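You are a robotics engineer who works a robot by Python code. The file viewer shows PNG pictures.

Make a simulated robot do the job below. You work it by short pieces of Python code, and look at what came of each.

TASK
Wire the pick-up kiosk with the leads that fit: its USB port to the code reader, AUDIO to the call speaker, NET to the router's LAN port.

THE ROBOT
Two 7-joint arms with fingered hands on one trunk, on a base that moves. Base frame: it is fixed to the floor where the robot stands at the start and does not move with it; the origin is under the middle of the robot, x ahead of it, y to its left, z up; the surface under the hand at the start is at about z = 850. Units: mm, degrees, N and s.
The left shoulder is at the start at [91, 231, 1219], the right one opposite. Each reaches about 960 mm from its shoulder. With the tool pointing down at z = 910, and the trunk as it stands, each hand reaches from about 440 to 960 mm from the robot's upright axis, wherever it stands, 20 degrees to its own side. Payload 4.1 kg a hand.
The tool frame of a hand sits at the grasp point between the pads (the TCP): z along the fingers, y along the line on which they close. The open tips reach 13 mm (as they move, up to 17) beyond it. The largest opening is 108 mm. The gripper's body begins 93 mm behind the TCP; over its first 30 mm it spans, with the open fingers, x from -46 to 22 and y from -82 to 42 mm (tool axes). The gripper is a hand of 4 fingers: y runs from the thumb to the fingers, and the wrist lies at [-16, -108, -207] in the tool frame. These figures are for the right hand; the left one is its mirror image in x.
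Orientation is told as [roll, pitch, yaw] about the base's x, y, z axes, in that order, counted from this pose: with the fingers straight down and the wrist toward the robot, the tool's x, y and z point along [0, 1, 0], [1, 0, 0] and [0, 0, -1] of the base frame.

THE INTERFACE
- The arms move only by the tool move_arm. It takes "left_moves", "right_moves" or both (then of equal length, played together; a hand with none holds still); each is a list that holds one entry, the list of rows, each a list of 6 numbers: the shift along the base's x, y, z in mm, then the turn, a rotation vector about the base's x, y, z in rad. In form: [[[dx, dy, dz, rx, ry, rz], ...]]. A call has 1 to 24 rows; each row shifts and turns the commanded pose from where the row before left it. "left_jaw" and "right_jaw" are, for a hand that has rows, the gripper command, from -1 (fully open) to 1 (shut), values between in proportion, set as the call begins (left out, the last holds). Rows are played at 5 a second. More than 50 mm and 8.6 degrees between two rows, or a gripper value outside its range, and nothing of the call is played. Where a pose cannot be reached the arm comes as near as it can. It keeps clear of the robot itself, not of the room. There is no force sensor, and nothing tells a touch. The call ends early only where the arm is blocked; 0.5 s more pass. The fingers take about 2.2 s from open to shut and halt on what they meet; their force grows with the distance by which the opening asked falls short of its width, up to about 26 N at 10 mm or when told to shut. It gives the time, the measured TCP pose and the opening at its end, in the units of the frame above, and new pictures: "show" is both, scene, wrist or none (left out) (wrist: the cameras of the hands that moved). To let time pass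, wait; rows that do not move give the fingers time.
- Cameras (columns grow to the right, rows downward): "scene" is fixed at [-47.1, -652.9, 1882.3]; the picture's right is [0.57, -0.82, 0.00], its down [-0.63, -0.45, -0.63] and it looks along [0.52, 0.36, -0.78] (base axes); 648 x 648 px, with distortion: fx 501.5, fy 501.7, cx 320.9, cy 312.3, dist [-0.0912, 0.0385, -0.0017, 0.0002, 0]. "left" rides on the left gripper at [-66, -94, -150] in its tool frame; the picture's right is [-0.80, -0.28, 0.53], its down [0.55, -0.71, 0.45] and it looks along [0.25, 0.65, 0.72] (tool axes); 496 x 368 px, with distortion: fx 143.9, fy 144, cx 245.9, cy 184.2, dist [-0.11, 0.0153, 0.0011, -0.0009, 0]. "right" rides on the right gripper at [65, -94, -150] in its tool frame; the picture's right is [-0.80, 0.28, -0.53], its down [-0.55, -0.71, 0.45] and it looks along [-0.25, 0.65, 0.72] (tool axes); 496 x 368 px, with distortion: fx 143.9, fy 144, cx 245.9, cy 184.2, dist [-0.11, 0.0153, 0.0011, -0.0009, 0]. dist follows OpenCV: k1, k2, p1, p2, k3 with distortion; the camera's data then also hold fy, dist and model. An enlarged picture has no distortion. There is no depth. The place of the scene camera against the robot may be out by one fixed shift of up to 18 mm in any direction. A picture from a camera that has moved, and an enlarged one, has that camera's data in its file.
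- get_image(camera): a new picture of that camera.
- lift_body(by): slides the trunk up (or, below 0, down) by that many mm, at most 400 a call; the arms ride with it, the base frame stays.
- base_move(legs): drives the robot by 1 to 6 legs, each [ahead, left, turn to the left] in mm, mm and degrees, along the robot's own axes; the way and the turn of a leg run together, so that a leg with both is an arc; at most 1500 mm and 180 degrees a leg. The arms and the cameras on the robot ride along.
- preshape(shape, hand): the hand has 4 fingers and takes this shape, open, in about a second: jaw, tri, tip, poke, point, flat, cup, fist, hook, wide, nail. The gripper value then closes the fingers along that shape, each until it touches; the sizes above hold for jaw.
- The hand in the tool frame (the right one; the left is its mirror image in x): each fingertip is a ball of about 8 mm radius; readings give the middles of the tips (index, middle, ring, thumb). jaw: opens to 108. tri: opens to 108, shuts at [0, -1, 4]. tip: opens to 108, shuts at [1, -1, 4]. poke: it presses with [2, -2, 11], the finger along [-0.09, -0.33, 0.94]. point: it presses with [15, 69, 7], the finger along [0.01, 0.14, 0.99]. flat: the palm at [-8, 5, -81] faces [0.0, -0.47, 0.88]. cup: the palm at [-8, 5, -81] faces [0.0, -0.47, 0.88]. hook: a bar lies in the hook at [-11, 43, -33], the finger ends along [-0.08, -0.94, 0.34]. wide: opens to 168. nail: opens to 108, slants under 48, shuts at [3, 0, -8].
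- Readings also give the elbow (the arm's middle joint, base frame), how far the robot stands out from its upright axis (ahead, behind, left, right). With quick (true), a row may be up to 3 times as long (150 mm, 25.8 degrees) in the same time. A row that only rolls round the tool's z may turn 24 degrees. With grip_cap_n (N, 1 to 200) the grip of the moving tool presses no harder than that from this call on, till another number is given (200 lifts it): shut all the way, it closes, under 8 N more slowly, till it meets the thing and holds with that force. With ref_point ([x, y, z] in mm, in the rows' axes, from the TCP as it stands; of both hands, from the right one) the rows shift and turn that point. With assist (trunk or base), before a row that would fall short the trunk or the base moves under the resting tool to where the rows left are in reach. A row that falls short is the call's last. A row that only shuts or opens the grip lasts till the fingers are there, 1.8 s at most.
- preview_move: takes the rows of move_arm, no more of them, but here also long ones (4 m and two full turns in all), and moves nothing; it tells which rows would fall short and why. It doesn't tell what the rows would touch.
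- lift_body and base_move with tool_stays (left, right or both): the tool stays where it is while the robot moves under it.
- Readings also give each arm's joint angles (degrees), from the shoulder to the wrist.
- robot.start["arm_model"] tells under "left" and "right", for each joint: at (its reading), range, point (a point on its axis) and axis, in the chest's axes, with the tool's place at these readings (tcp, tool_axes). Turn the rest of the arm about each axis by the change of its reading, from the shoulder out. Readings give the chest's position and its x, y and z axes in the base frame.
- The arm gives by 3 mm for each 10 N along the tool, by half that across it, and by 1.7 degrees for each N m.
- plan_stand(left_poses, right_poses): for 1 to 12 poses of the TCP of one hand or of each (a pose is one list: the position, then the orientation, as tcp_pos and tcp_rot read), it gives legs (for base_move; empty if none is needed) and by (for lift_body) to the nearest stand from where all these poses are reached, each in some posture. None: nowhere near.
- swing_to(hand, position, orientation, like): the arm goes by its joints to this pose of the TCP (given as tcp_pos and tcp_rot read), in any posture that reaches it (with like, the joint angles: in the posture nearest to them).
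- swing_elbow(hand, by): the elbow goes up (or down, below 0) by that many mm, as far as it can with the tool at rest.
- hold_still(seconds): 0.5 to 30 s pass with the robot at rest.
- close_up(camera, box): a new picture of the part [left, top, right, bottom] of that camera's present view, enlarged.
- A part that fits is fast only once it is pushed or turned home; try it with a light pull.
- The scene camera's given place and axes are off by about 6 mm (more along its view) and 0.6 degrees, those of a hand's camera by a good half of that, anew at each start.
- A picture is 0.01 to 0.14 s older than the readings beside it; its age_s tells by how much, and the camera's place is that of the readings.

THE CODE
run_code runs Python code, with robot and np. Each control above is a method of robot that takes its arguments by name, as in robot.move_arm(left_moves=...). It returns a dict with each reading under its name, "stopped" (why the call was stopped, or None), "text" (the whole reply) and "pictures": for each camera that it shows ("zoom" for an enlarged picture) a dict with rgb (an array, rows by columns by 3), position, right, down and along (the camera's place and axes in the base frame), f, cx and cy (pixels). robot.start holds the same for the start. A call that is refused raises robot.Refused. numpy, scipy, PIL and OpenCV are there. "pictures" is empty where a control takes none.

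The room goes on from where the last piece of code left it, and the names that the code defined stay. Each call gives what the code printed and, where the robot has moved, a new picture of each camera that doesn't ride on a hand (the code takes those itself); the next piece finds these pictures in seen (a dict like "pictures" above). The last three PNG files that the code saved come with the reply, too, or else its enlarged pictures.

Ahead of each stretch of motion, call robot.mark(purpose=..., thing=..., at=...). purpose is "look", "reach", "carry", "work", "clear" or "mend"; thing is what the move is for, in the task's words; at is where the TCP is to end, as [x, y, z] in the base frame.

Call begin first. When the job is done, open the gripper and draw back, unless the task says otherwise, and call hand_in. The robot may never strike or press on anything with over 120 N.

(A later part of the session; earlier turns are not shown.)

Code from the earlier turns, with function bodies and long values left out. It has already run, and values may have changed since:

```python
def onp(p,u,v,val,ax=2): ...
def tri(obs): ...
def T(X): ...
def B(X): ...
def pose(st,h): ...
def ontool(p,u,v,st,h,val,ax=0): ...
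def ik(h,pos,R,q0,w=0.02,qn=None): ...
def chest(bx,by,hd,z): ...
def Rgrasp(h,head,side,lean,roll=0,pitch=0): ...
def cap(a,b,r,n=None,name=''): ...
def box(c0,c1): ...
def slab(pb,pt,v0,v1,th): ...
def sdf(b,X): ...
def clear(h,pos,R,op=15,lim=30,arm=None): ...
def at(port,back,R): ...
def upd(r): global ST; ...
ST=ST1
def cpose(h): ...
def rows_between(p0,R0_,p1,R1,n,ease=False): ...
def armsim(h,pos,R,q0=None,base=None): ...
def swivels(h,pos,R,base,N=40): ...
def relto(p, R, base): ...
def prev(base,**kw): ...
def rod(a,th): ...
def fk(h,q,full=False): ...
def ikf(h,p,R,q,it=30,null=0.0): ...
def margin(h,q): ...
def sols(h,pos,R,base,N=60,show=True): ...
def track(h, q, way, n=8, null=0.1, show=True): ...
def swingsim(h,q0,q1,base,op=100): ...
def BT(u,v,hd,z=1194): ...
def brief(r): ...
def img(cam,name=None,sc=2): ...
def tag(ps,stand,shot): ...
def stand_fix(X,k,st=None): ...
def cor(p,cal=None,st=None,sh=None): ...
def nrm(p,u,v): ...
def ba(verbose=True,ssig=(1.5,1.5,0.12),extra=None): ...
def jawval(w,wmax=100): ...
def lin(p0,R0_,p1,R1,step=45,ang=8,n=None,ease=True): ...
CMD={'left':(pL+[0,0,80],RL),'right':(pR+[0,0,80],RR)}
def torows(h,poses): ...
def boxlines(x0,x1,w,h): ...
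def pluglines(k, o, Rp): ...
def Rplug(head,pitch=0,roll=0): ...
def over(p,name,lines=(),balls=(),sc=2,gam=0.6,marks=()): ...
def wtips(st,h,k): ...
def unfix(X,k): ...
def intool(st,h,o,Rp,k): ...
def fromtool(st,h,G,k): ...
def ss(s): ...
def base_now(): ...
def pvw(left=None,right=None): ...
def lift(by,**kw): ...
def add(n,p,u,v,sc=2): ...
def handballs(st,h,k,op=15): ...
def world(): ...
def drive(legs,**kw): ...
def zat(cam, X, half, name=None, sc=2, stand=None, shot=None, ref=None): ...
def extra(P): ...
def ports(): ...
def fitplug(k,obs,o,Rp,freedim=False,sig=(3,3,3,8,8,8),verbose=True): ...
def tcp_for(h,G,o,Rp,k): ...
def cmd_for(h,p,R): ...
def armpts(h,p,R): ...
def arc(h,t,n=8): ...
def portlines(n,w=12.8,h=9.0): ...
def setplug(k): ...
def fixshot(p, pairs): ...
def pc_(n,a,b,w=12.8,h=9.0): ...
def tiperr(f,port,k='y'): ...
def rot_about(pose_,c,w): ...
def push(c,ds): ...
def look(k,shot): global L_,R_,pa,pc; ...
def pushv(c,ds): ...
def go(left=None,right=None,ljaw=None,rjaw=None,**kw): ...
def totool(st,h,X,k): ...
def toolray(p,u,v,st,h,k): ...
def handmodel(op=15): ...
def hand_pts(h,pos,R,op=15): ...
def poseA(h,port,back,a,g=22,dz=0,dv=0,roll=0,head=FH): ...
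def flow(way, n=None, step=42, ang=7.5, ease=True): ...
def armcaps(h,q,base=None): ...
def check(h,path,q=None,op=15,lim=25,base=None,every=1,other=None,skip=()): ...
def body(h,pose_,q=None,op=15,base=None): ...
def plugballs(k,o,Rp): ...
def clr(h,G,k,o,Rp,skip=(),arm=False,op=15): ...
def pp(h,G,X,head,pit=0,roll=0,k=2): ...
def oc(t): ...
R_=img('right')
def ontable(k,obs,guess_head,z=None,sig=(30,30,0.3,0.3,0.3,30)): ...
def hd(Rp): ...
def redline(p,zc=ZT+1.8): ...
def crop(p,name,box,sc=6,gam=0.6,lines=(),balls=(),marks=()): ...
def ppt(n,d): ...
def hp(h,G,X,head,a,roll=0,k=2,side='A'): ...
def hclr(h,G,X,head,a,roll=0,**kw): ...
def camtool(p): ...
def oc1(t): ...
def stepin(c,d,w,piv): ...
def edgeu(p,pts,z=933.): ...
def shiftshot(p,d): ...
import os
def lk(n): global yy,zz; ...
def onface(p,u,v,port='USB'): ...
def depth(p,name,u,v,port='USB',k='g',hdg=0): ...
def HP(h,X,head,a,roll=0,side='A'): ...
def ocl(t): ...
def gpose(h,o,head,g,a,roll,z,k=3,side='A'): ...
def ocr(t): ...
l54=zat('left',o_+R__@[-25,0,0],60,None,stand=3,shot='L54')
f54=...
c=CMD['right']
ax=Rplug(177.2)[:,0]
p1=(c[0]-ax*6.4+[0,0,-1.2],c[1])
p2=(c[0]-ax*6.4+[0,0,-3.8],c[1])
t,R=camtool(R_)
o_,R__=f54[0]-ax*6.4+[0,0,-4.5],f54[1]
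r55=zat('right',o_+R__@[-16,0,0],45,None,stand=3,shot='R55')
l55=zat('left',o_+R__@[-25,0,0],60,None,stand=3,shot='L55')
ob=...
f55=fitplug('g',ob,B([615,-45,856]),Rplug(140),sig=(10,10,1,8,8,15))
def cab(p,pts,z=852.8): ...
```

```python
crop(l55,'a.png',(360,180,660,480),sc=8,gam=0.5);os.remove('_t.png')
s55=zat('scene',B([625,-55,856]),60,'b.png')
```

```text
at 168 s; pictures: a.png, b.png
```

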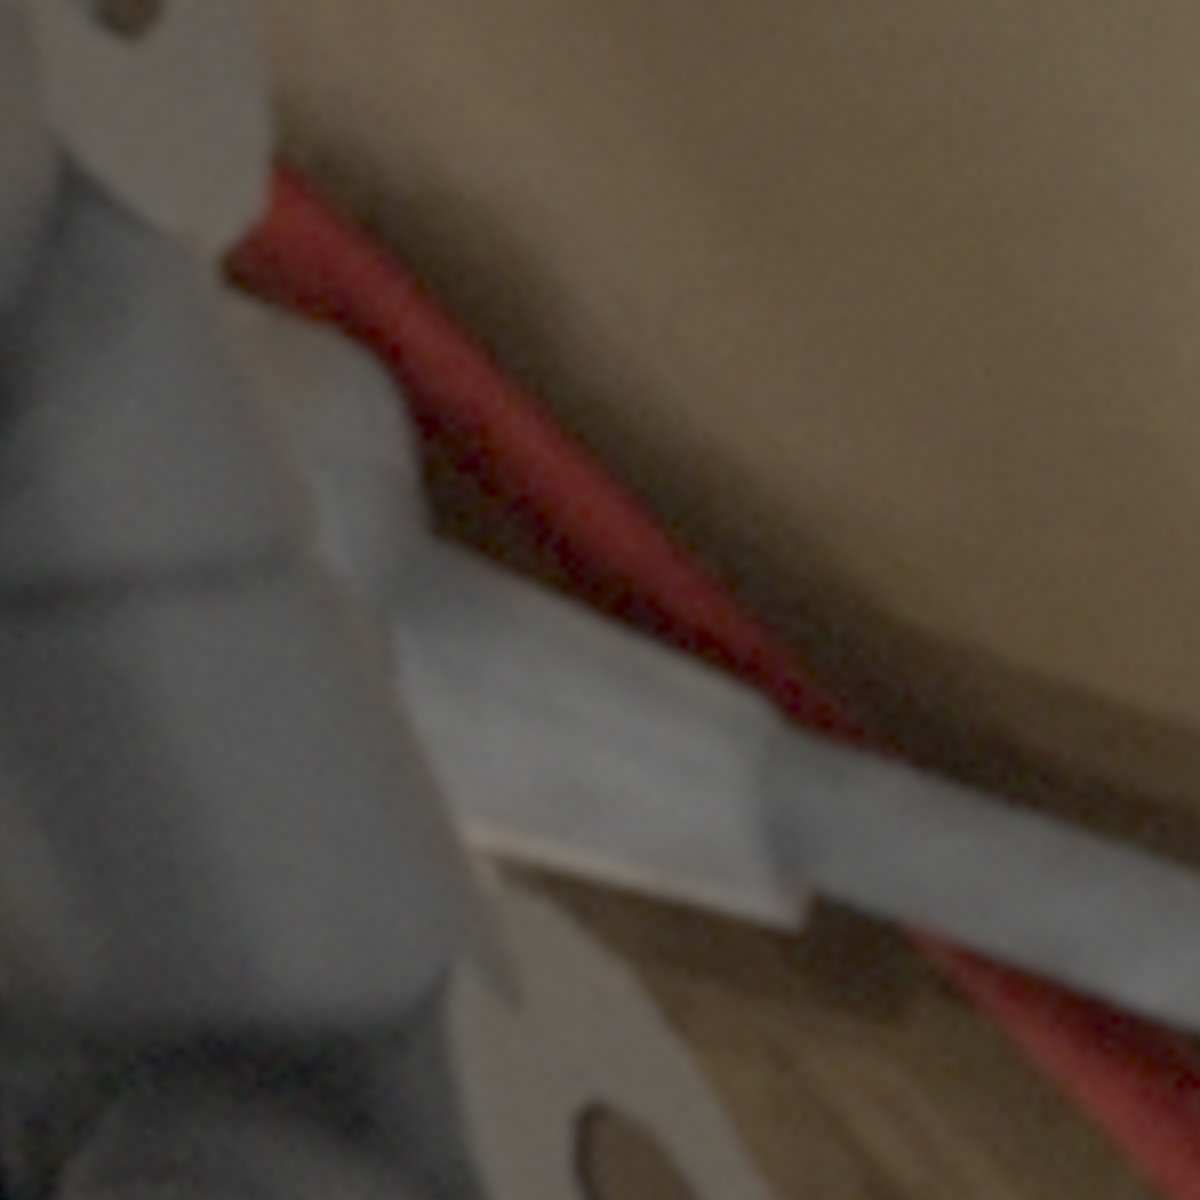

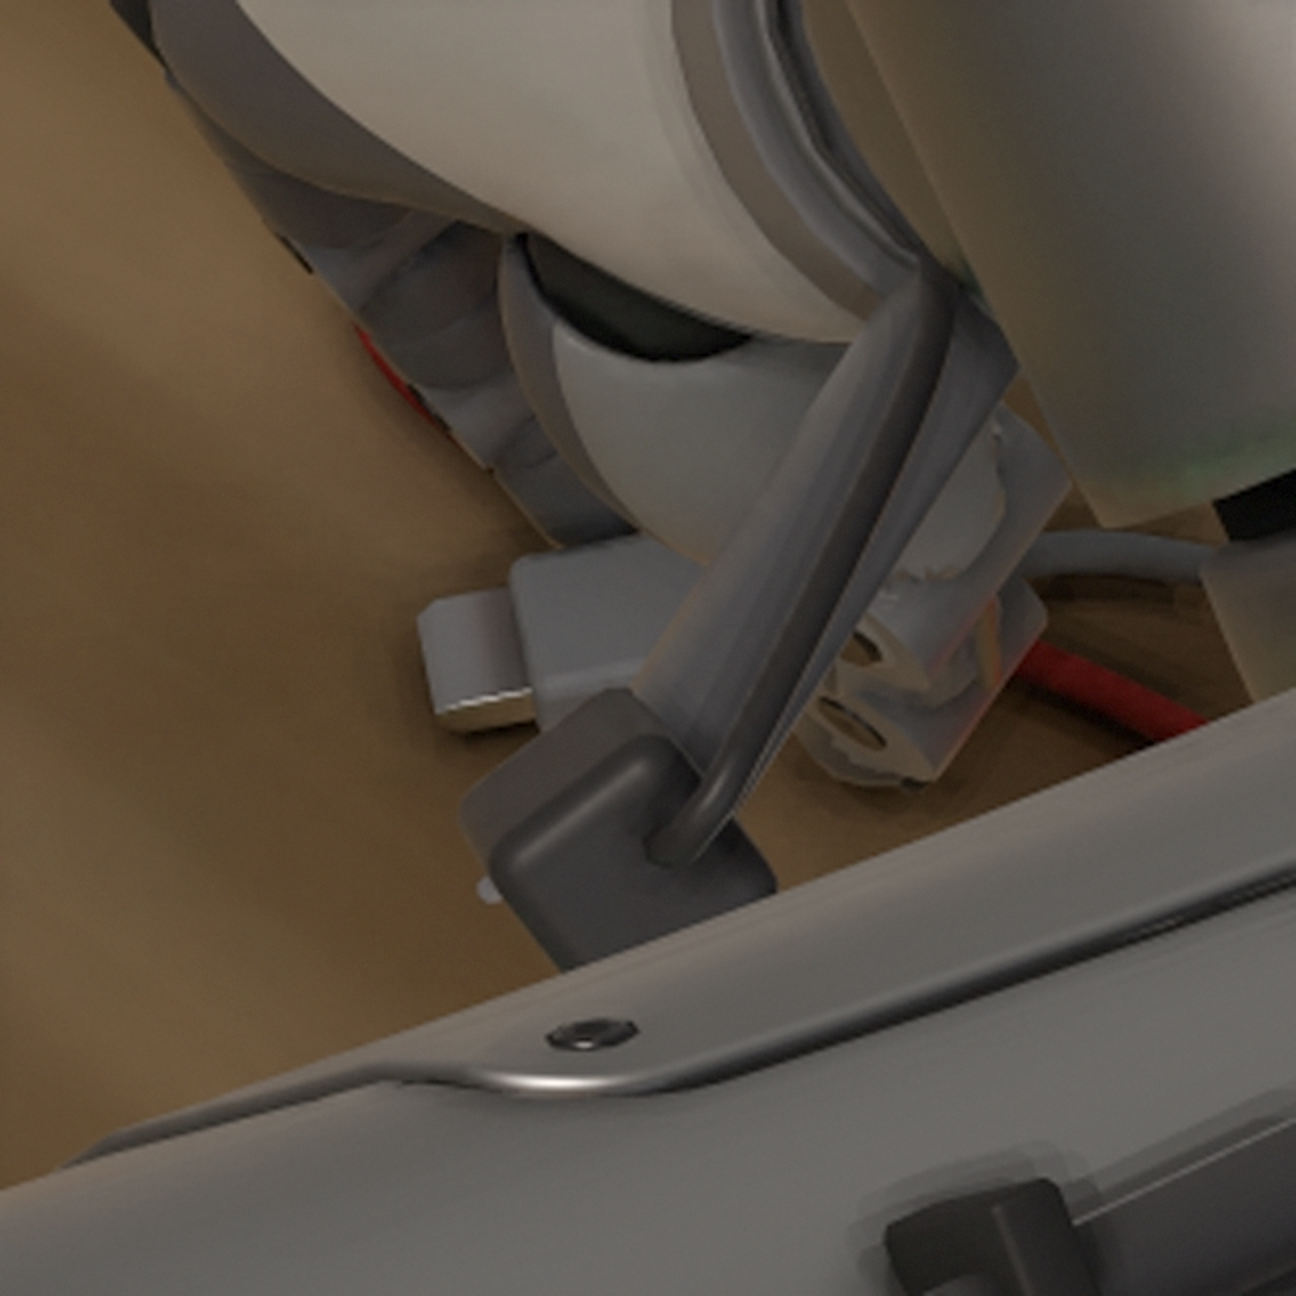

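```python
tp=wtips(ST,'right',3);c=CMD['right'];dc=cpose('right')[0]-c[0]
pivot=tp[0]-dc
ax=Rplug(141)[:,0];lat=Rplug(141)[:,1]
path=[rot_about(c,pivot,[0,0,-a]) for a in (7,15,23,30,36)]
path[-1]=rot_about(path[-1],pivot,-ax*2.0)
path=[(p+lat*0.5+[0,0,0.5*(i<4)],R) for i,(p,R) in enumerate(path)]
tt=path[-1][0]+dc+np.array(ST['right_fingertips'])[[0,3]]@path[-1][1].T;print(T(tt),(tt-f55[0])@f55[1])
pvw(right=path)
robot.mark(purpose='mend',thing='USB lead plug',at=[float(x) for x in path[-1][0]])
go(right=path)
print(T(wtips(ST,'right',3)[[0,3]]))
look(3,'56');t,R=camtool(R_);print('tool by camera',T(t))
r56=zat('right',f55[0]+f55[1]@[-16,0,0],45,None,stand=3,shot='R56')
over(r56,'a.png',lines=pluglines('g',*f55[:2]),balls=[(x,8) for x in wtips(ST,'right',3)[[0,3]]])
l56=zat('left',f55[0]+f55[1]@[-25,0,0],60,None,stand=3,shot='L56')
over(l56,'b.png')
```

```text
[[630.78 -40.58 861.62]
 [606.5  -70.41 861.56]] [[ -8.99 -14.15   3.71]
 [ -8.46  24.15   7.16]]
right_moves max step 2.5 8.0
every row is in reach
 err right [ 0.88 -2.7   1.27] [ 0.06  0.3  -0.06]
t=169.8 stopped=None base=[23.6, -117.5, -7.1] chestz=1334.5
 left: T=[ 703.23  108.59 1138.9 ] rot=[10.2, 0.0, 73.4] w=26.3 tip q=[105.0, 42.1, -108.3, 94.6, 96.5, -97.6, 143.2] el=[ 479.  227. 1479.] tips=[0.7, 20.4, 3.9],[1.1, -21.8, 2.5]
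 right: T=[619.1  -53.63 867.  ] rot=[-13.1, -3.2, 43.3] w=19.7 tip q=[78.6, 25.5, -120.4, 98.7, 5.5, -43.6, 93.4] el=[ 505. -397. 1272.] tips=[-0.2, 19.3, 4.8],[-0.9, -18.9, 3.3]
 >> ["right joints allow a turn about the tool's z of: [130.0, -230.0]"]
[[632.51 -39.38 863.45]
 [608.46 -69.09 862.94]]
tool by camera [619.98 -54.38 866.4 ]
at 170 s; pictures: scene, a.png, b.png
```

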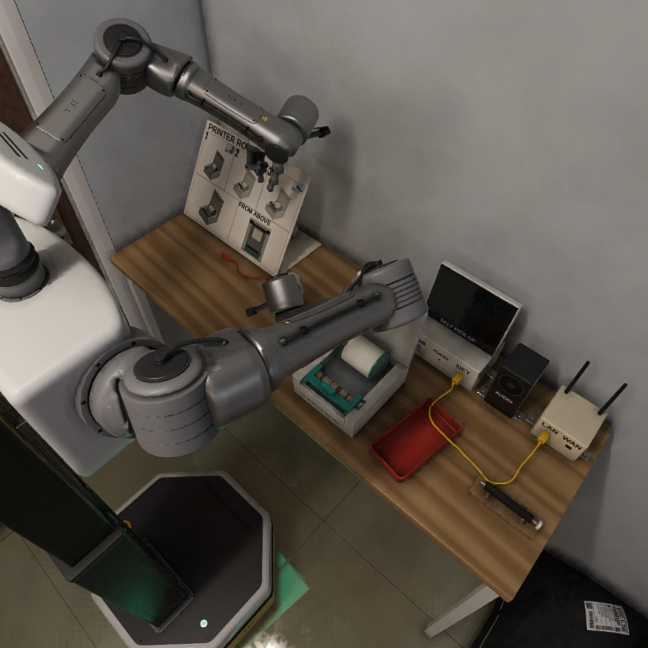

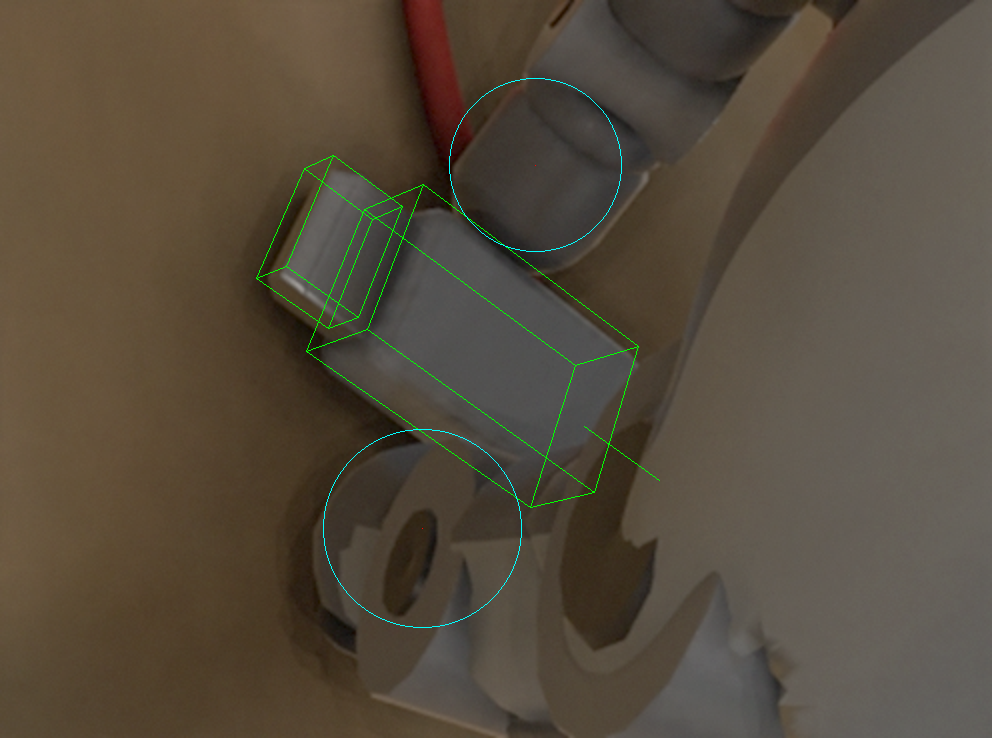

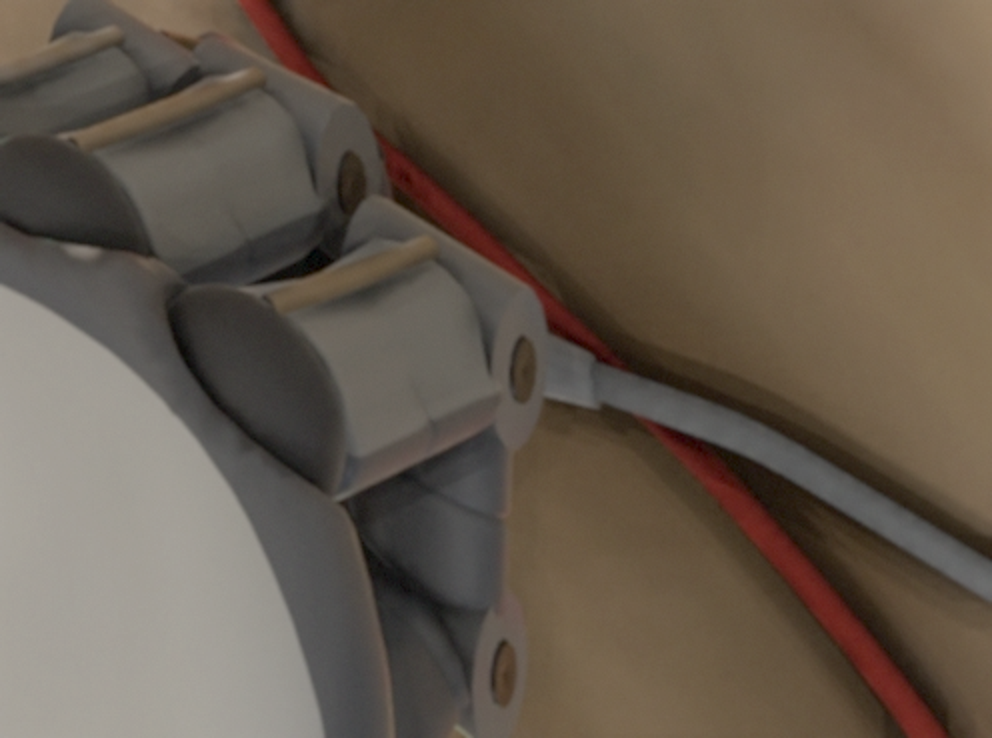

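```python
ob=[(r56,'f-t',438,210),(r56,'r-t',633,365),(r56,'f+b',322,357),(r56,'c-t',352,172),(r56,'b+t',357,323)]
f56=fitplug('g',ob,f55[0],Rplug(141),sig=(10,10,.5,8,8,15))
f56t=fitplug('g',ob,np.array([*f55[0][:2],855.47]),Rplug(141),sig=(10,10,.2,.3,.3,15))
crop(r56,'a.png',(240,140,660,500),sc=6,gam=0.5,lines=pluglines('g',*f56[:2]));os.remove('_t.png')
t,R=camtool(R_)
tc=t+np.array(ST['right_fingertips'])[[0,3]]@R.T
print((tc-f56[0])@f56[1],(wtips(ST,'right',3)[[0,3]]-f56[0])@f56[1])
print(cab(r56,[(423,10),(432,80),(455,150)]),cab(l56,[(258,10),(400,170),(500,262),(600,352),(690,452),(780,548),(860,645),(920,725)]))
```

```text
plug at [616.54 -47.2  855.81] roll,pitch(up),head [-11.17  -1.38 142.4 ] delta [ -1.49   0.25  -0.11 -11.18   1.24   1.53] dims [27.41 15.29  8.93  8.21 11.78  4.48 10.  ] 
 res [0.1 0.1 0.2 0.3 1.2]
plug at [617.31 -47.03 855.48] roll,pitch(up),head [ -0.08  -0.09 141.1 ] delta [-1.99 -0.37  0.01 -0.08  0.09  0.1 ] dims [27.41 15.29  8.93  8.21 11.78  4.48 10.  ] 
 res [0.5 1.  0.6 0.6 1.8]
[[ -9.19 -16.9    3.61]
 [ -8.3   20.69  10.55]] [[ -8.07 -17.09   4.22]
 [ -7.13  20.51  11.14]]
[[634.2, -20.4], [633.1, -27.7], [634.1, -34.8]] [[635.9, -22.2], [639.8, -43.6], [644.1, -55.8], [648.4, -67.0], [650.4, -77.9], [652.6, -87.9], [653.5, -97.1], [653.6, -104.2]]
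at 170 s; pictures: a.png
```

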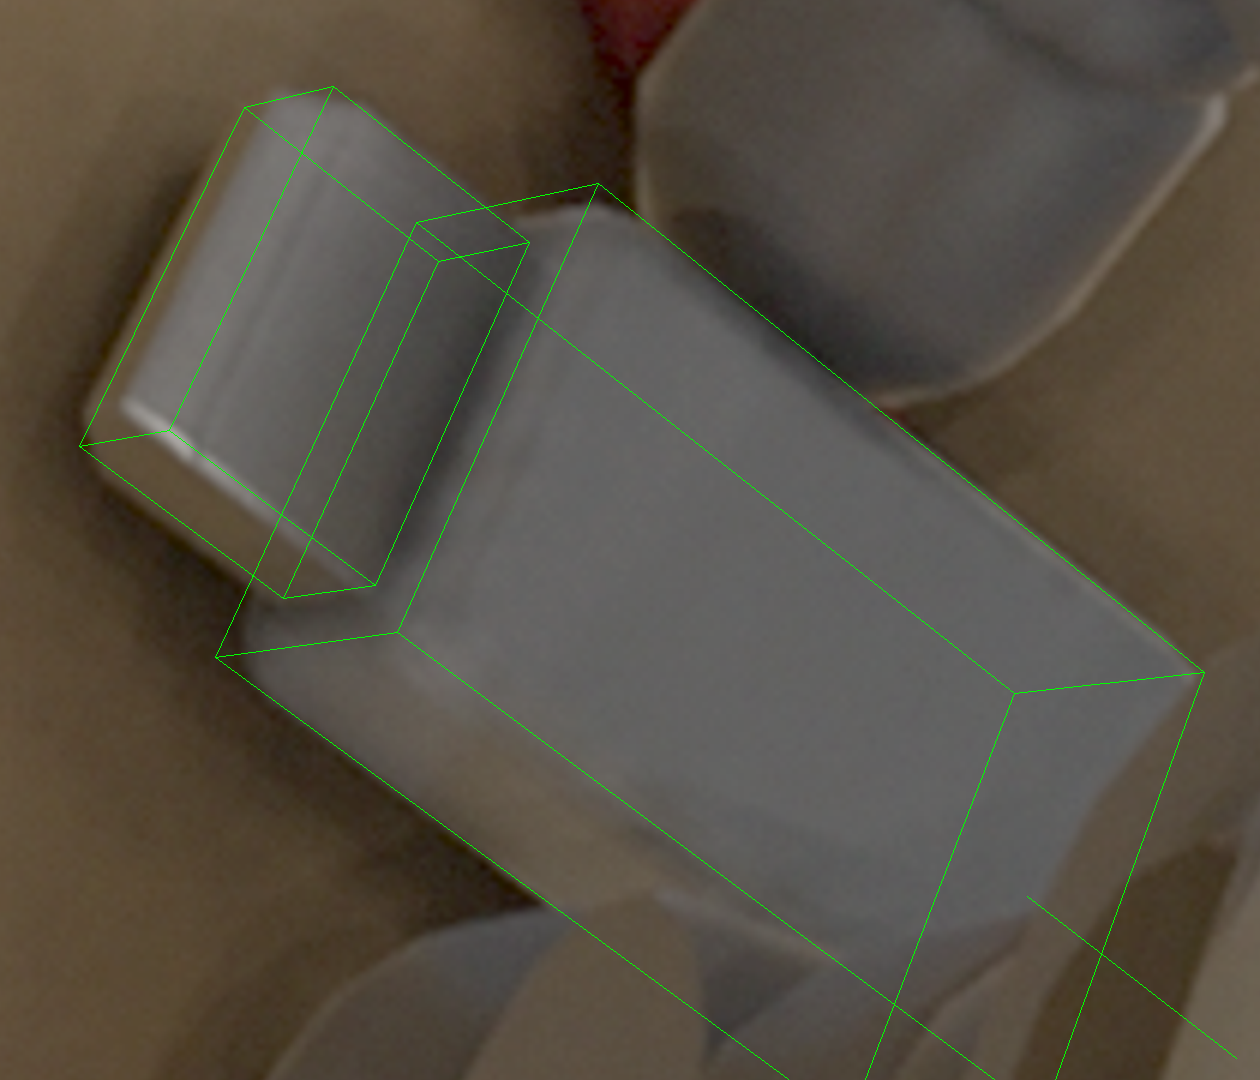

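```python
c=CMD['right'];ax=Rplug(141.5)[:,0];lat=Rplug(141.5)[:,1]
p1=(c[0]-lat*1.0-ax*1.0+[0,0,-2.6],c[1])
go(right=[p1])
go(right=[(p1[0]-lat*0.8,p1[1])],rjaw=1,grip_cap_n=200)
print(T(wtips(ST,'right',3)[[0,3]]))
c=CMD['right']
p2=rot_about((c[0]-ax*17+[0,0,8],c[1]),c[0]-ax*17,[0,0,-4])
go(right=[(c[0]+[0,0,5],c[1]),(c[0]-ax*4+[0,0,8],c[1]),p2])
print(T(wtips(ST,'right',3)[[0,3]]))
look(3,'57');t,R=camtool(R_);print('tool by camera',T(t))
o_=f56[0]-ax*17+[0,0,8];R__=Rplug(137.5)
r57=zat('right',o_+R__@[-14,0,0],45,None,stand=3,shot='R57')
over(r57,'a.png',lines=pluglines('g',o_,R__),balls=[(x,8) for x in wtips(ST,'right',3)[[0,3]]])
l57=zat('left',o_+R__@[-25,0,0],60,None,stand=3,shot='L57')
over(l57,'b.png',lines=pluglines('g',o_,R__))
```

```text
err right [ 0.08 -2.08  0.97] [0.13 0.08 0.24]
t=170.5 stopped=None base=[23.6, -117.5, -7.1] chestz=1334.6
 left: T=[ 702.94  108.56 1139.2 ] rot=[10.2, 0.0, 73.4] w=26.3 tip q=[105.0, 42.1, -108.3, 94.6, 96.5, -97.6, 143.2] el=[ 479.  227. 1479.] tips=[0.7, 20.4, 3.9],[1.1, -21.8, 2.5]
 right: T=[619.71 -52.85 864.1 ] rot=[-13.2, -3.4, 43.6] w=22.0 tip q=[78.4, 25.3, -120.4, 98.2, 5.3, -43.5, 93.2] el=[ 503. -394. 1272.] tips=[-0.6, 17.8, 4.5],[-0.9, -18.9, 3.3]
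 >> ["right joints allow a turn about the tool's z of: [130.0, -230.0]"]
 err right [ 0.86 -1.64  0.37] [-0.01  0.23  0.14]
t=171.6 stopped=None base=[23.6, -117.5, -7.1] chestz=1334.5
 left: T=[ 703.15  108.48 1139.  ] rot=[10.2, 0.0, 73.4] w=26.3 tip q=[105.0, 42.1, -108.3, 94.5, 96.5, -97.6, 143.2] el=[ 481.  228. 1480.] tips=[0.7, 20.4, 3.9],[1.1, -21.8, 2.5]
 right: T=[620.99 -51.78 863.5 ] rot=[-13.2, -3.2, 43.5] w=13.6 tip q=[78.6, 25.1, -120.4, 98.0, 5.9, -43.2, 93.0] el=[ 502. -395. 1271.] tips=[0.6, 13.5, 4.2],[-0.3, -13.4, 2.7]
 >> ["right joints allow a turn about the tool's z of: [130.0, -230.0]"]
[[629.96 -41.4  860.03]
 [613.31 -62.6  860.2 ]]
 err right [ 0.83 -3.59  1.77] [ 0.29  0.2  -0.15]
t=172.7 stopped=None base=[23.7, -117.5, -7.1] chestz=1334.5
 left: T=[ 703.07  108.27 1139.1 ] rot=[10.2, 0.0, 73.4] w=26.3 tip q=[105.0, 42.1, -108.3, 94.7, 96.5, -97.6, 143.2] el=[ 478.  226. 1478.] tips=[0.7, 20.4, 3.9],[1.1, -21.8, 2.5]
 right: T=[634.26 -64.31 872.9 ] rot=[-13.0, -3.4, 39.2] w=11.2 tip q=[79.0, 26.3, -119.5, 98.5, 8.3, -45.3, 93.8] el=[ 501. -401. 1275.] tips=[2.5, 8.3, 1.6],[2.4, -5.2, 0.2]
 >> ["right joints allow a turn about the tool's z of: [130.0, -250.0]"]
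[[638.56 -56.79 871.27]
 [629.05 -66.46 871.86]]
tool by camera [635.25 -63.23 871.99]
at 174 s; pictures: scene, a.png, b.png
```

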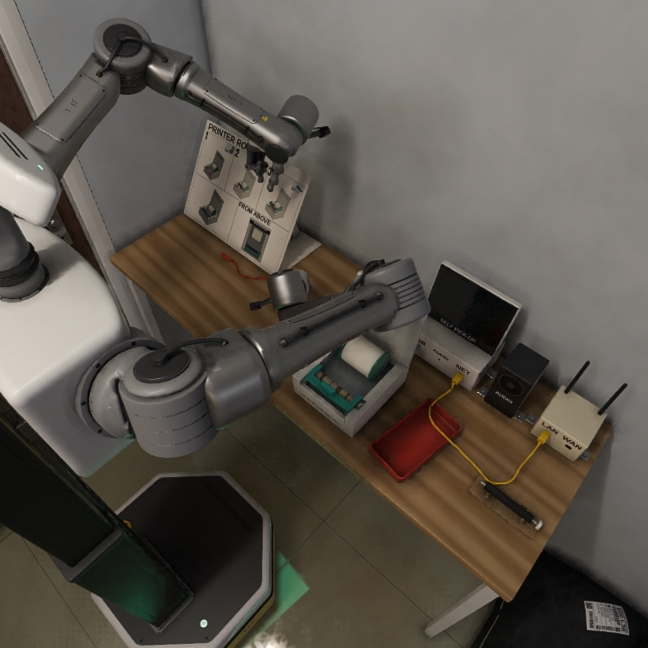

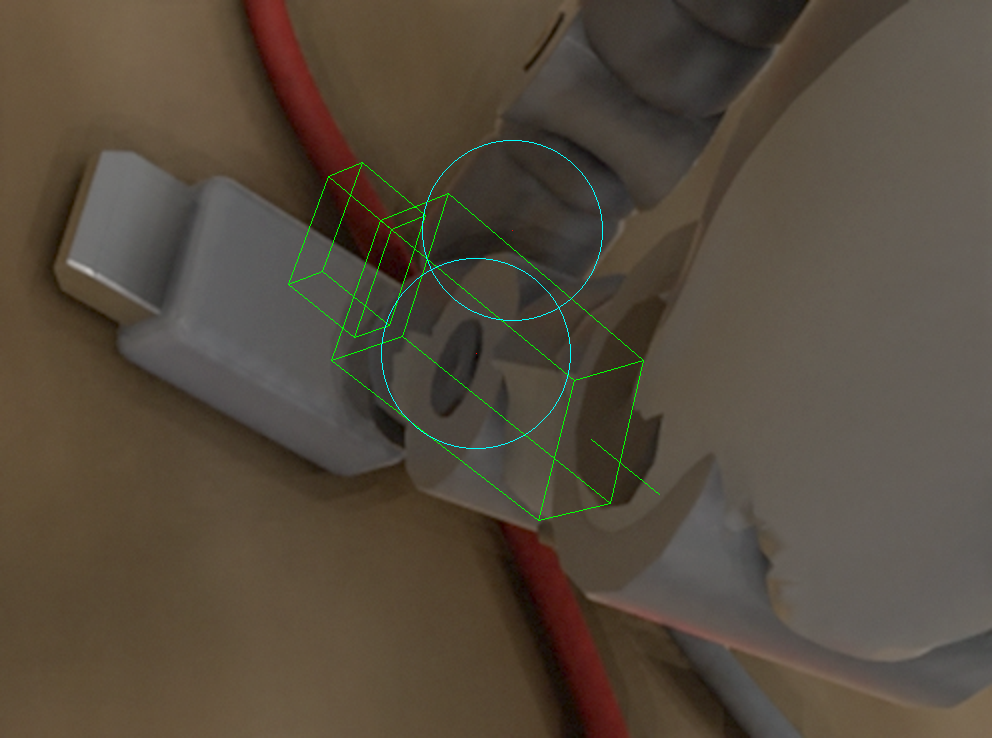

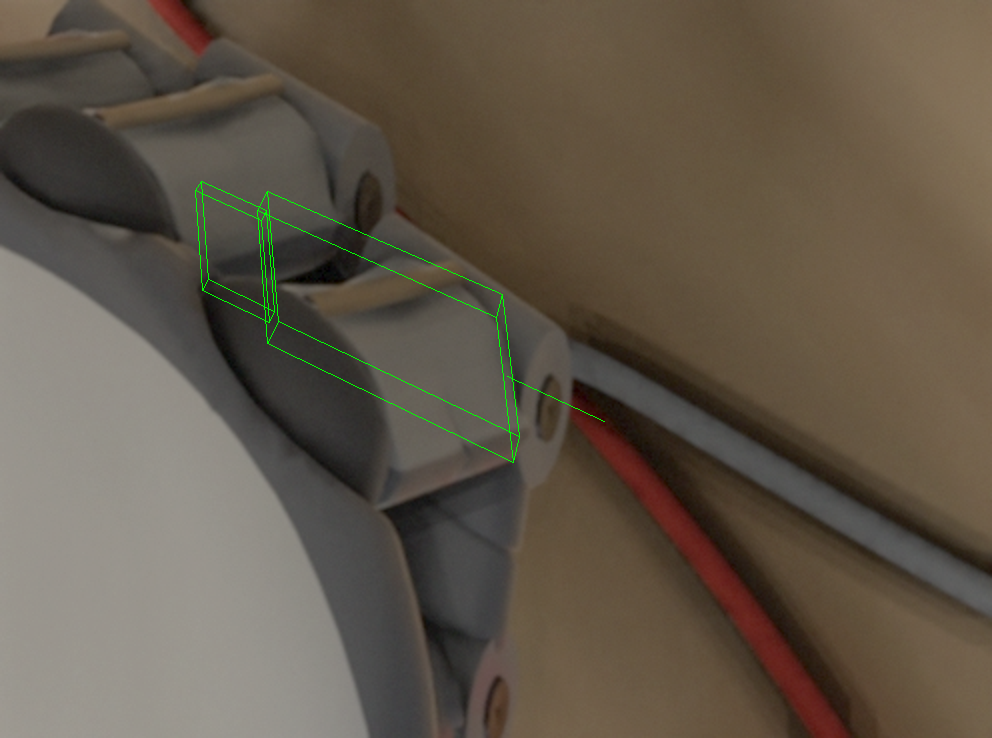

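```python
ob=[(r57,'f-t',218,178),(r57,'r+b',340,473),(r57,'f+b',119,348),(r57,'c-t',128,152),(r57,'b+t',159,312),(r57,'f+t',172,322)]
f57=fitplug('g',ob,f56[0],Rplug(143),sig=(10,10,.5,8,8,15))
print(cab(r57,[(265,10),(285,85),(335,165),(400,262),(522,540),(575,655),(605,730)]))
hd57=hd(f57[1])
tg=gpose('right',f57[0],hd57,18,0,0,895)
offR=B([0.7,-2.5,1.0])
pr=flow([CMD['right'],(CMD['right'][0]+[0,0,10],CMD['right'][1]),ocr(tg)],n=4)
robot.mark(purpose='mend',thing='USB lead plug',at=[float(x) for x in tg[0]-[0,0,40]])
go(right=pr)
r=upd(robot.preshape(shape='nail',hand='right'));brief(r);print(r['right_fingertips'])
```

```text
plug at [612.35 -51.66 855.59] roll,pitch(up),head [ -1.63   0.9  144.86] delta [ 0.66  6.08 -0.22 -1.61 -0.92  1.85] dims [27.41 15.29  8.93  8.21 11.78  4.48 10.  ] 
 res [0.2 0.1 0.4 0.6 0.3 0.5]
[[634.1, -29.6], [634.1, -37.1], [637.8, -45.3], [643.0, -55.5], [649.2, -83.6], [652.1, -95.2], [653.4, -102.6]]
 err right [ 0.49 -2.93 -1.  ] [-0.44  0.26 -0.16]
t=174.9 stopped=None base=[23.6, -117.5, -7.1] chestz=1335.0
 left: T=[ 703.35  108.51 1138.9 ] rot=[10.2, 0.0, 73.4] w=26.3 tip q=[105.0, 42.1, -108.3, 94.7, 96.4, -97.5, 143.3] el=[ 479.  224. 1482.] tips=[0.7, 20.4, 3.9],[1.1, -21.8, 2.5]
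 right: T=[627.04 -62.2  896.5 ] rot=[-0.1, 0.5, 47.5] w=0.0 tip q=[83.6, 30.5, -120.5, 97.2, 15.9, -22.2, 89.3] el=[ 508. -419. 1317.] tips=[1.7, 4.5, 4.1],[2.2, -4.2, 2.6]
 >> ["right joints allow a turn about the tool's z of: [150.0, -130.0]"]
t=175.8 stopped=None base=[23.6, -117.5, -7.1] chestz=1335.1
 left: T=[ 703.23  108.59 1139.  ] rot=[10.2, 0.0, 73.4] w=26.3 tip q=[105.0, 42.1, -108.3, 94.7, 96.4, -97.5, 143.3] el=[ 479.  224. 1482.] tips=[0.7, 20.4, 3.9],[1.1, -21.8, 2.5]
 right: T=[626.82 -62.03 896.5 ] rot=[-0.1, 0.4, 47.4] w=104.0 nail q=[83.6, 30.5, -120.5, 97.2, 15.9, -22.3, 89.3] el=[ 507. -418. 1315.] tips=[0.1, 56.2, 5.0],[-6.3, -53.8, 4.1]
[[0.1, 56.2, 5.0], [-9.4, -5.6, -54.2], [-26.6, -7.9, -60.3], [-6.3, -53.8, 4.1]]
at 176 s; pictures: scene
```

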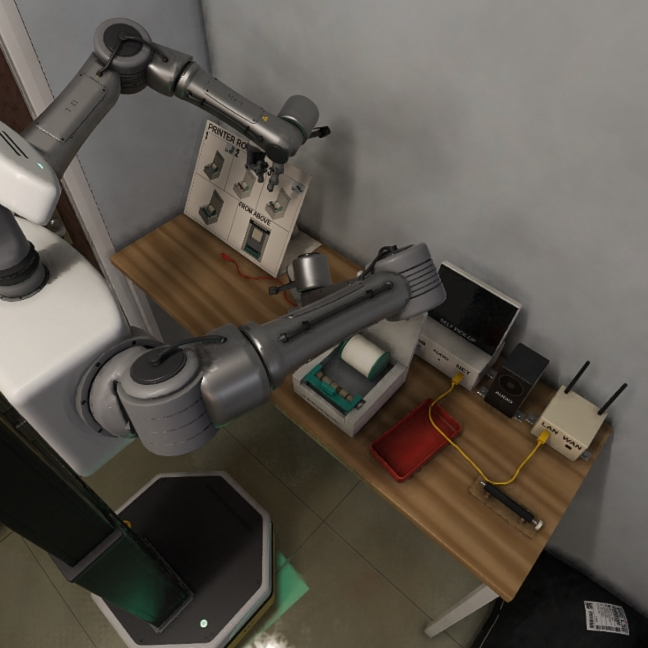

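```python
c=CMD['right']
go(right=[(c[0]+[0,0,-z],c[1]) for z in (2,4,6,8,10,12,13,14)],rjaw=jawval(25,108))
r=ST;print(r['right_fingertips'],r['right_width'])
look(3,'58');t,R=camtool(R_);print('tool by camera',T(t))
r58=zat('right',t+R@[0,0,-8],55,None,stand=3,shot='R58')
over(r58,'a.png',lines=pluglines('g',*f57[:2]),balls=[(x,8) for x in wtips(ST,'right',3)[[0,3]]])
l58=zat('left',t+R@[0,0,-8],60,None,stand=3,shot='L58')
over(l58,'b.png')
s58=zat('scene',t+R@[0,0,-8],70,'c.png')
```

```text
err right [ 0.5  -2.22  1.5 ] [-0.36  0.2  -0.26]
t=177.9 stopped=None base=[23.6, -117.5, -7.1] chestz=1335.1
 left: T=[ 703.23  108.59 1139.  ] rot=[10.2, 0.0, 73.4] w=26.3 tip q=[105.0, 42.1, -108.3, 94.7, 96.4, -97.5, 143.3] el=[ 479.  224. 1482.] tips=[0.7, 20.4, 3.9],[1.1, -21.8, 2.5]
 right: T=[627.05 -61.49 885.  ] rot=[-0.1, 0.4, 47.4] w=25.7 nail q=[81.9, 30.0, -120.1, 95.9, 15.1, -22.4, 88.9] el=[ 503. -416. 1308.] tips=[1.5, 18.1, -8.1],[0.3, -22.3, -9.1]
 >> ["right joints allow a turn about the tool's z of: [150.0, -120.0]"]
[[1.5, 18.1, -8.1], [-9.2, -4.2, -51.5], [-26.9, -8.4, -61.5], [0.3, -22.3, -9.1]] 25.7
tool by camera [626.42 -61.93 884.31]
at 178 s; pictures: scene, a.png, b.png, c.png
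```

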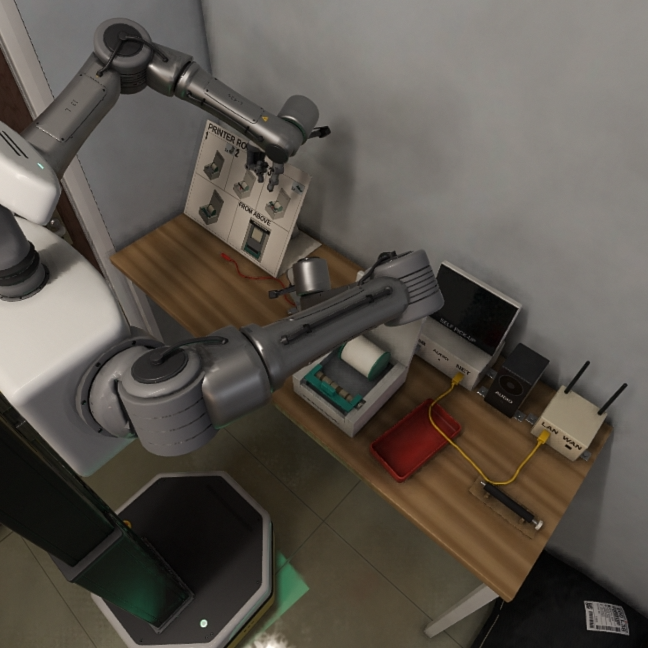

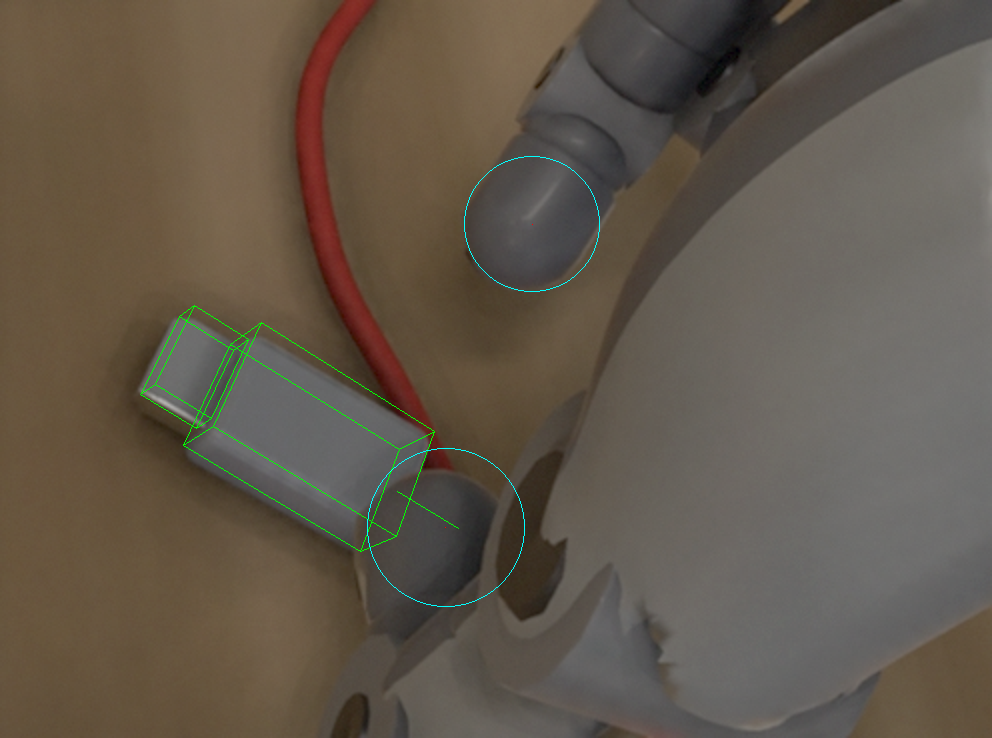

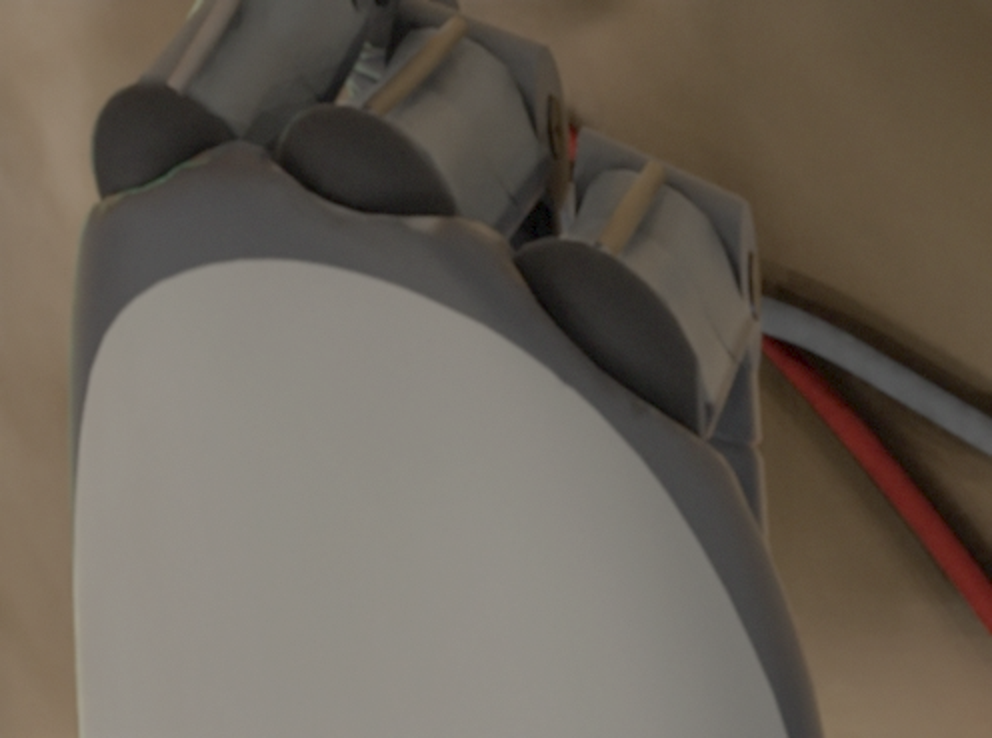

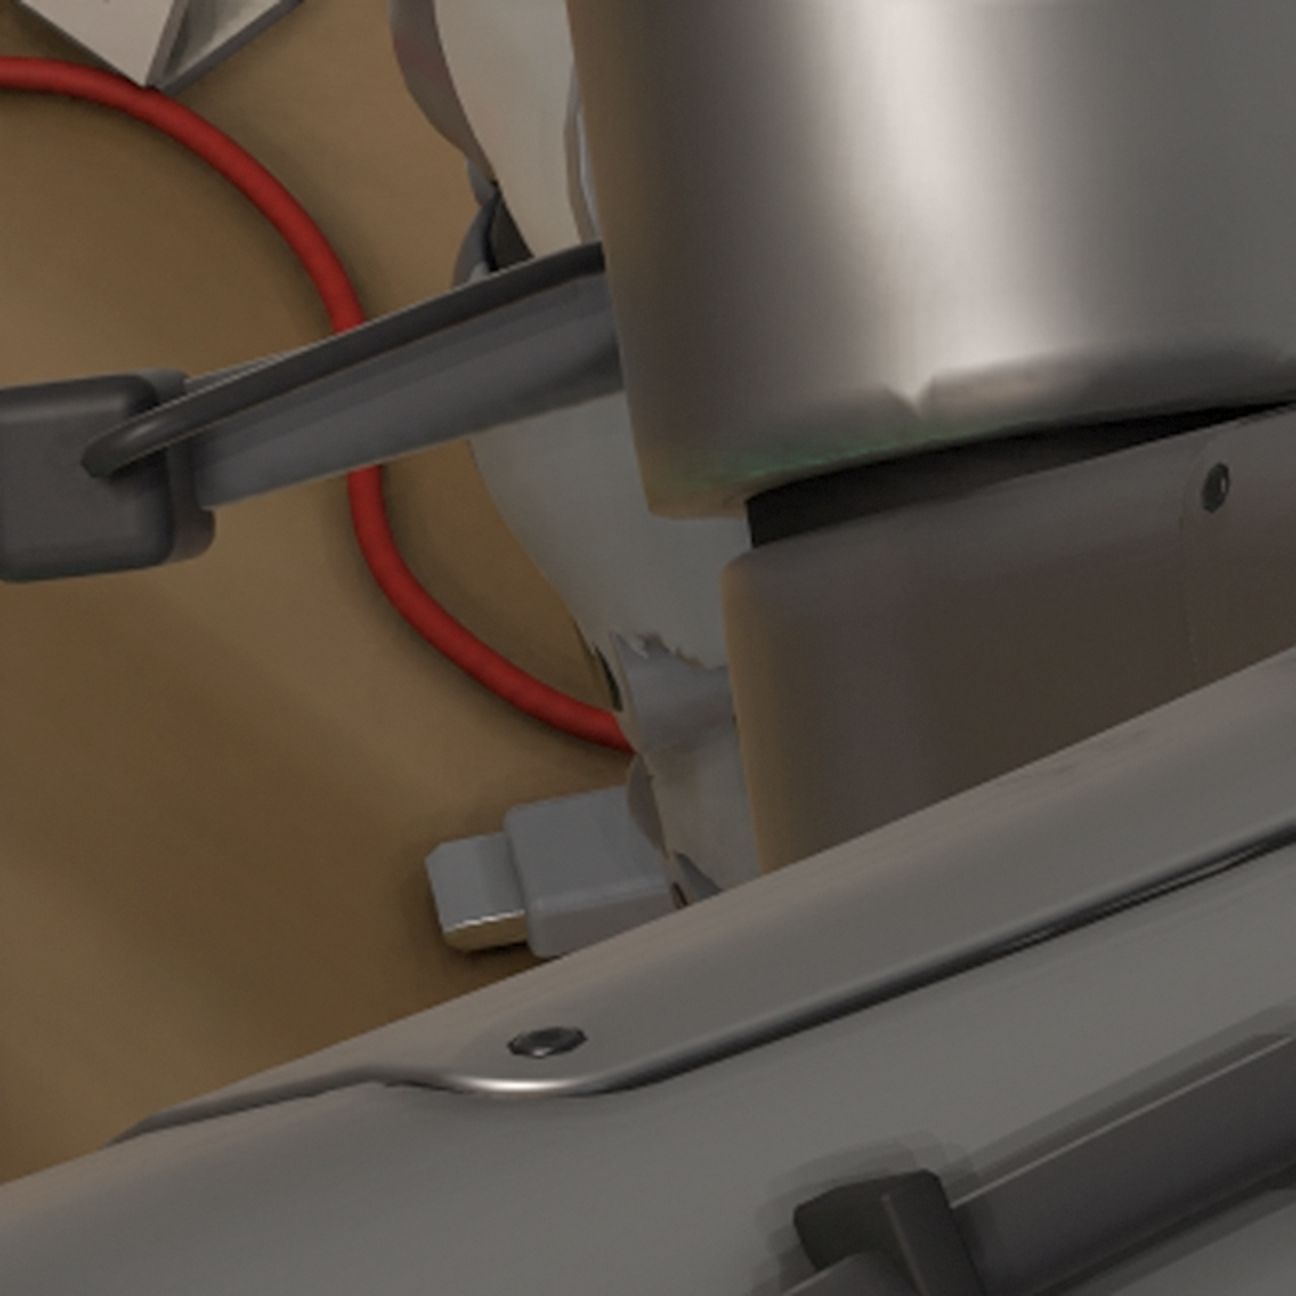

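```python
ob=[(r58,'f-t',260,337),(r58,'r-t',428,437),(r58,'f+b',186,454),(r58,'c-t',197,318),(r58,'b+t',209,424)]
f58=fitplug('g',ob,np.array([*f57[0][:2],855.47]),Rplug(145),sig=(10,10,.2,.5,.5,15))
Xc=np.array([B([*x,852.8]) for x in cab(r58,[(350,15),(318,70),(311,140),(322,230),(348,310),(385,375),(410,410),(440,462)])])
print(((Xc-f58[0])@f58[1])[:,:2].round(1).tolist())
t,R=camtool(R_);tc=t+np.array(ST['right_fingertips'])[[0,3]]@R.T
print((tc-f58[0])@f58[1],(wtips(ST,'right',3)[[0,3]]-f58[0])@f58[1])
crop(r58,'a.png',(300,80,760,720),sc=4,gam=0.45);os.remove('_t.png')
```

```text
plug at [611.96 -52.73 855.46] roll,pitch(up),head [ -0.01   0.01 145.49] delta [-0.29  1.1  -0.01 -0.01 -0.01  0.49] dims [27.41 15.29  8.93  8.21 11.78  4.48 10.  ] 
 res [0.2 0.3 0.4 0.9 0.5]
[[4.6, -66.8], [5.5, -54.3], [2.1, -42.8], [-4.7, -30.7], [-12.5, -21.7], [-20.9, -16.1], [-26.0, -13.4], [-32.7, -9.0]]
[[-15.87 -18.81  36.79]
 [-16.51  21.6   38.16]] [[-16.16 -19.51  37.51]
 [-16.74  20.9   38.8 ]]
at 178 s; pictures: a.png
```

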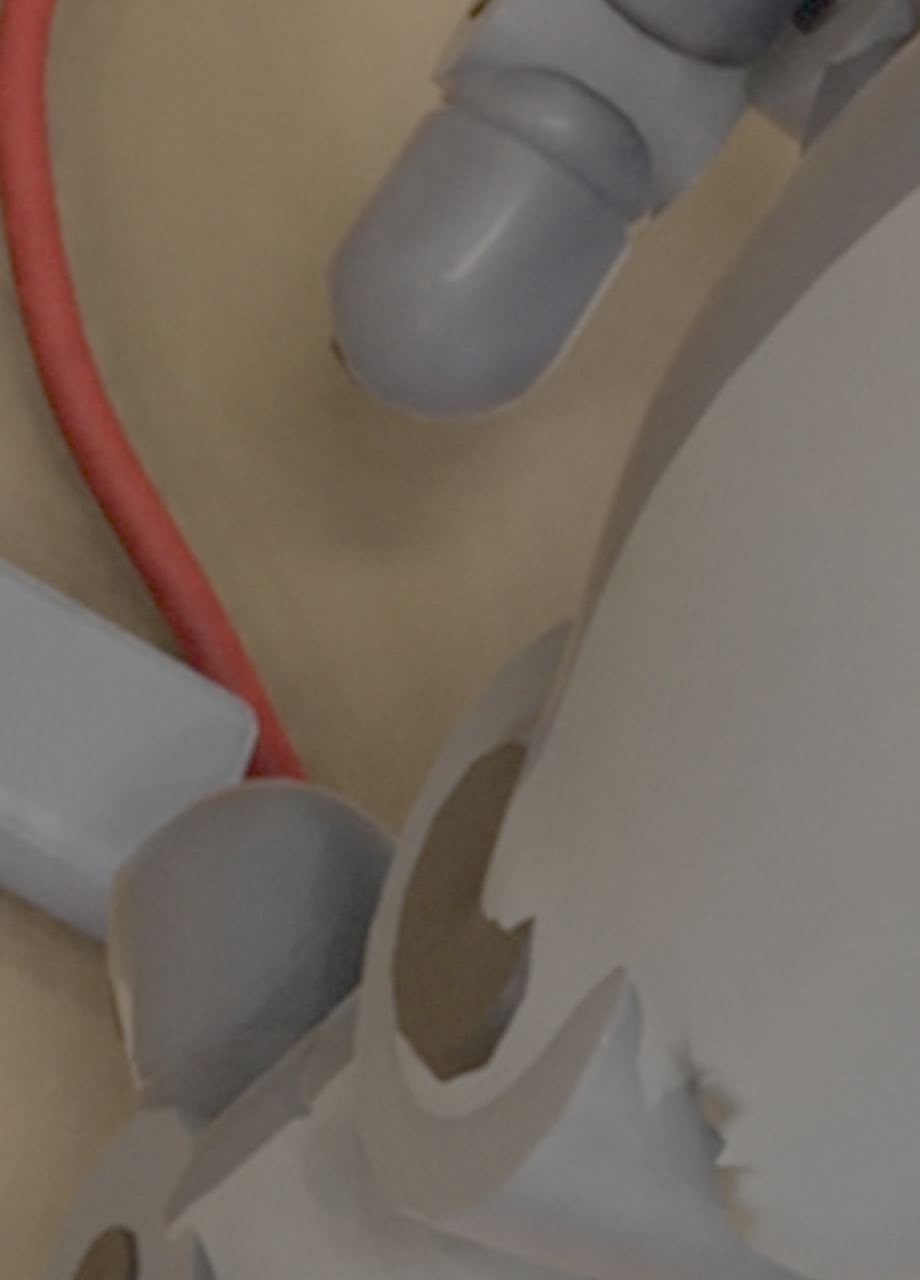

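```python
PINN=np.array([0.9,-2.1,-8.6])
def npose(h,o,head,g,a,z,l=0,roll=0,k=3,side='A'):
    R=Rgrasp(h,head,side,-a,roll);pin=o+Rplug(head)@[-g,l,0];pin[2]=z;pn=PINN*([1,1,1] if h=='right' else [-1,1,1]);return unfix(pin,k)-R@pn,R
offR=B([0.2,-2.4,1.2])
H58=145.5
pr=flow([CMD['right'],ocr(npose('right',f58[0],H58,7,6,873,0.5)),ocr(npose('right',f58[0],H58,5,8,861.5,0.5))],n=5)
go(right=pr)
def rel(o,Rp):
    t,R=camtool(R_);tc=t+np.array(ST['right_fingertips'])[[0,3]]@R.T
    print('tips by cam',((tc-o)@Rp).round(1).tolist(),'by reading',((wtips(ST,'right',3)[[0,3]]-o)@Rp).round(1).tolist())
look(3,'59');rel(*f58[:2])
r59=zat('right',f58[0]+f58[1]@[-12,0,0],50,None,stand=3,shot='R59')
over(r59,'a.png',lines=pluglines('g',*f58[:2]),balls=[(x,8) for x in wtips(ST,'right',3)[[0,3]]])
```

```text
err right [ 0.68 -2.11  0.49] [-0.01  0.14 -0.  ]
t=179.3 stopped=None base=[23.6, -117.5, -7.1] chestz=1335.1
 left: T=[ 703.22  108.69 1139.  ] rot=[10.2, 0.0, 73.4] w=26.3 tip q=[105.0, 42.1, -108.3, 94.7, 96.4, -97.5, 143.3] el=[ 479.  224. 1482.] tips=[0.7, 20.4, 3.9],[1.1, -21.8, 2.5]
 right: T=[619.19 -55.13 852.4 ] rot=[-7.9, 0.1, 48.3] w=25.6 nail q=[78.1, 26.1, -120.1, 94.7, 9.9, -31.8, 87.7] el=[ 500. -397. 1272.] tips=[2.1, 20.5, -8.0],[-0.1, -21.2, -9.3]
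 >> ["right joints allow a turn about the tool's z of: [150.0, -130.0]"]
tips by cam [[-4.2, -23.4, 4.4], [-6.2, 18.3, 6.2]] by reading [[-4.1, -22.6, 4.5], [-6.1, 19.1, 6.2]]
at 179 s; pictures: scene, a.png
```

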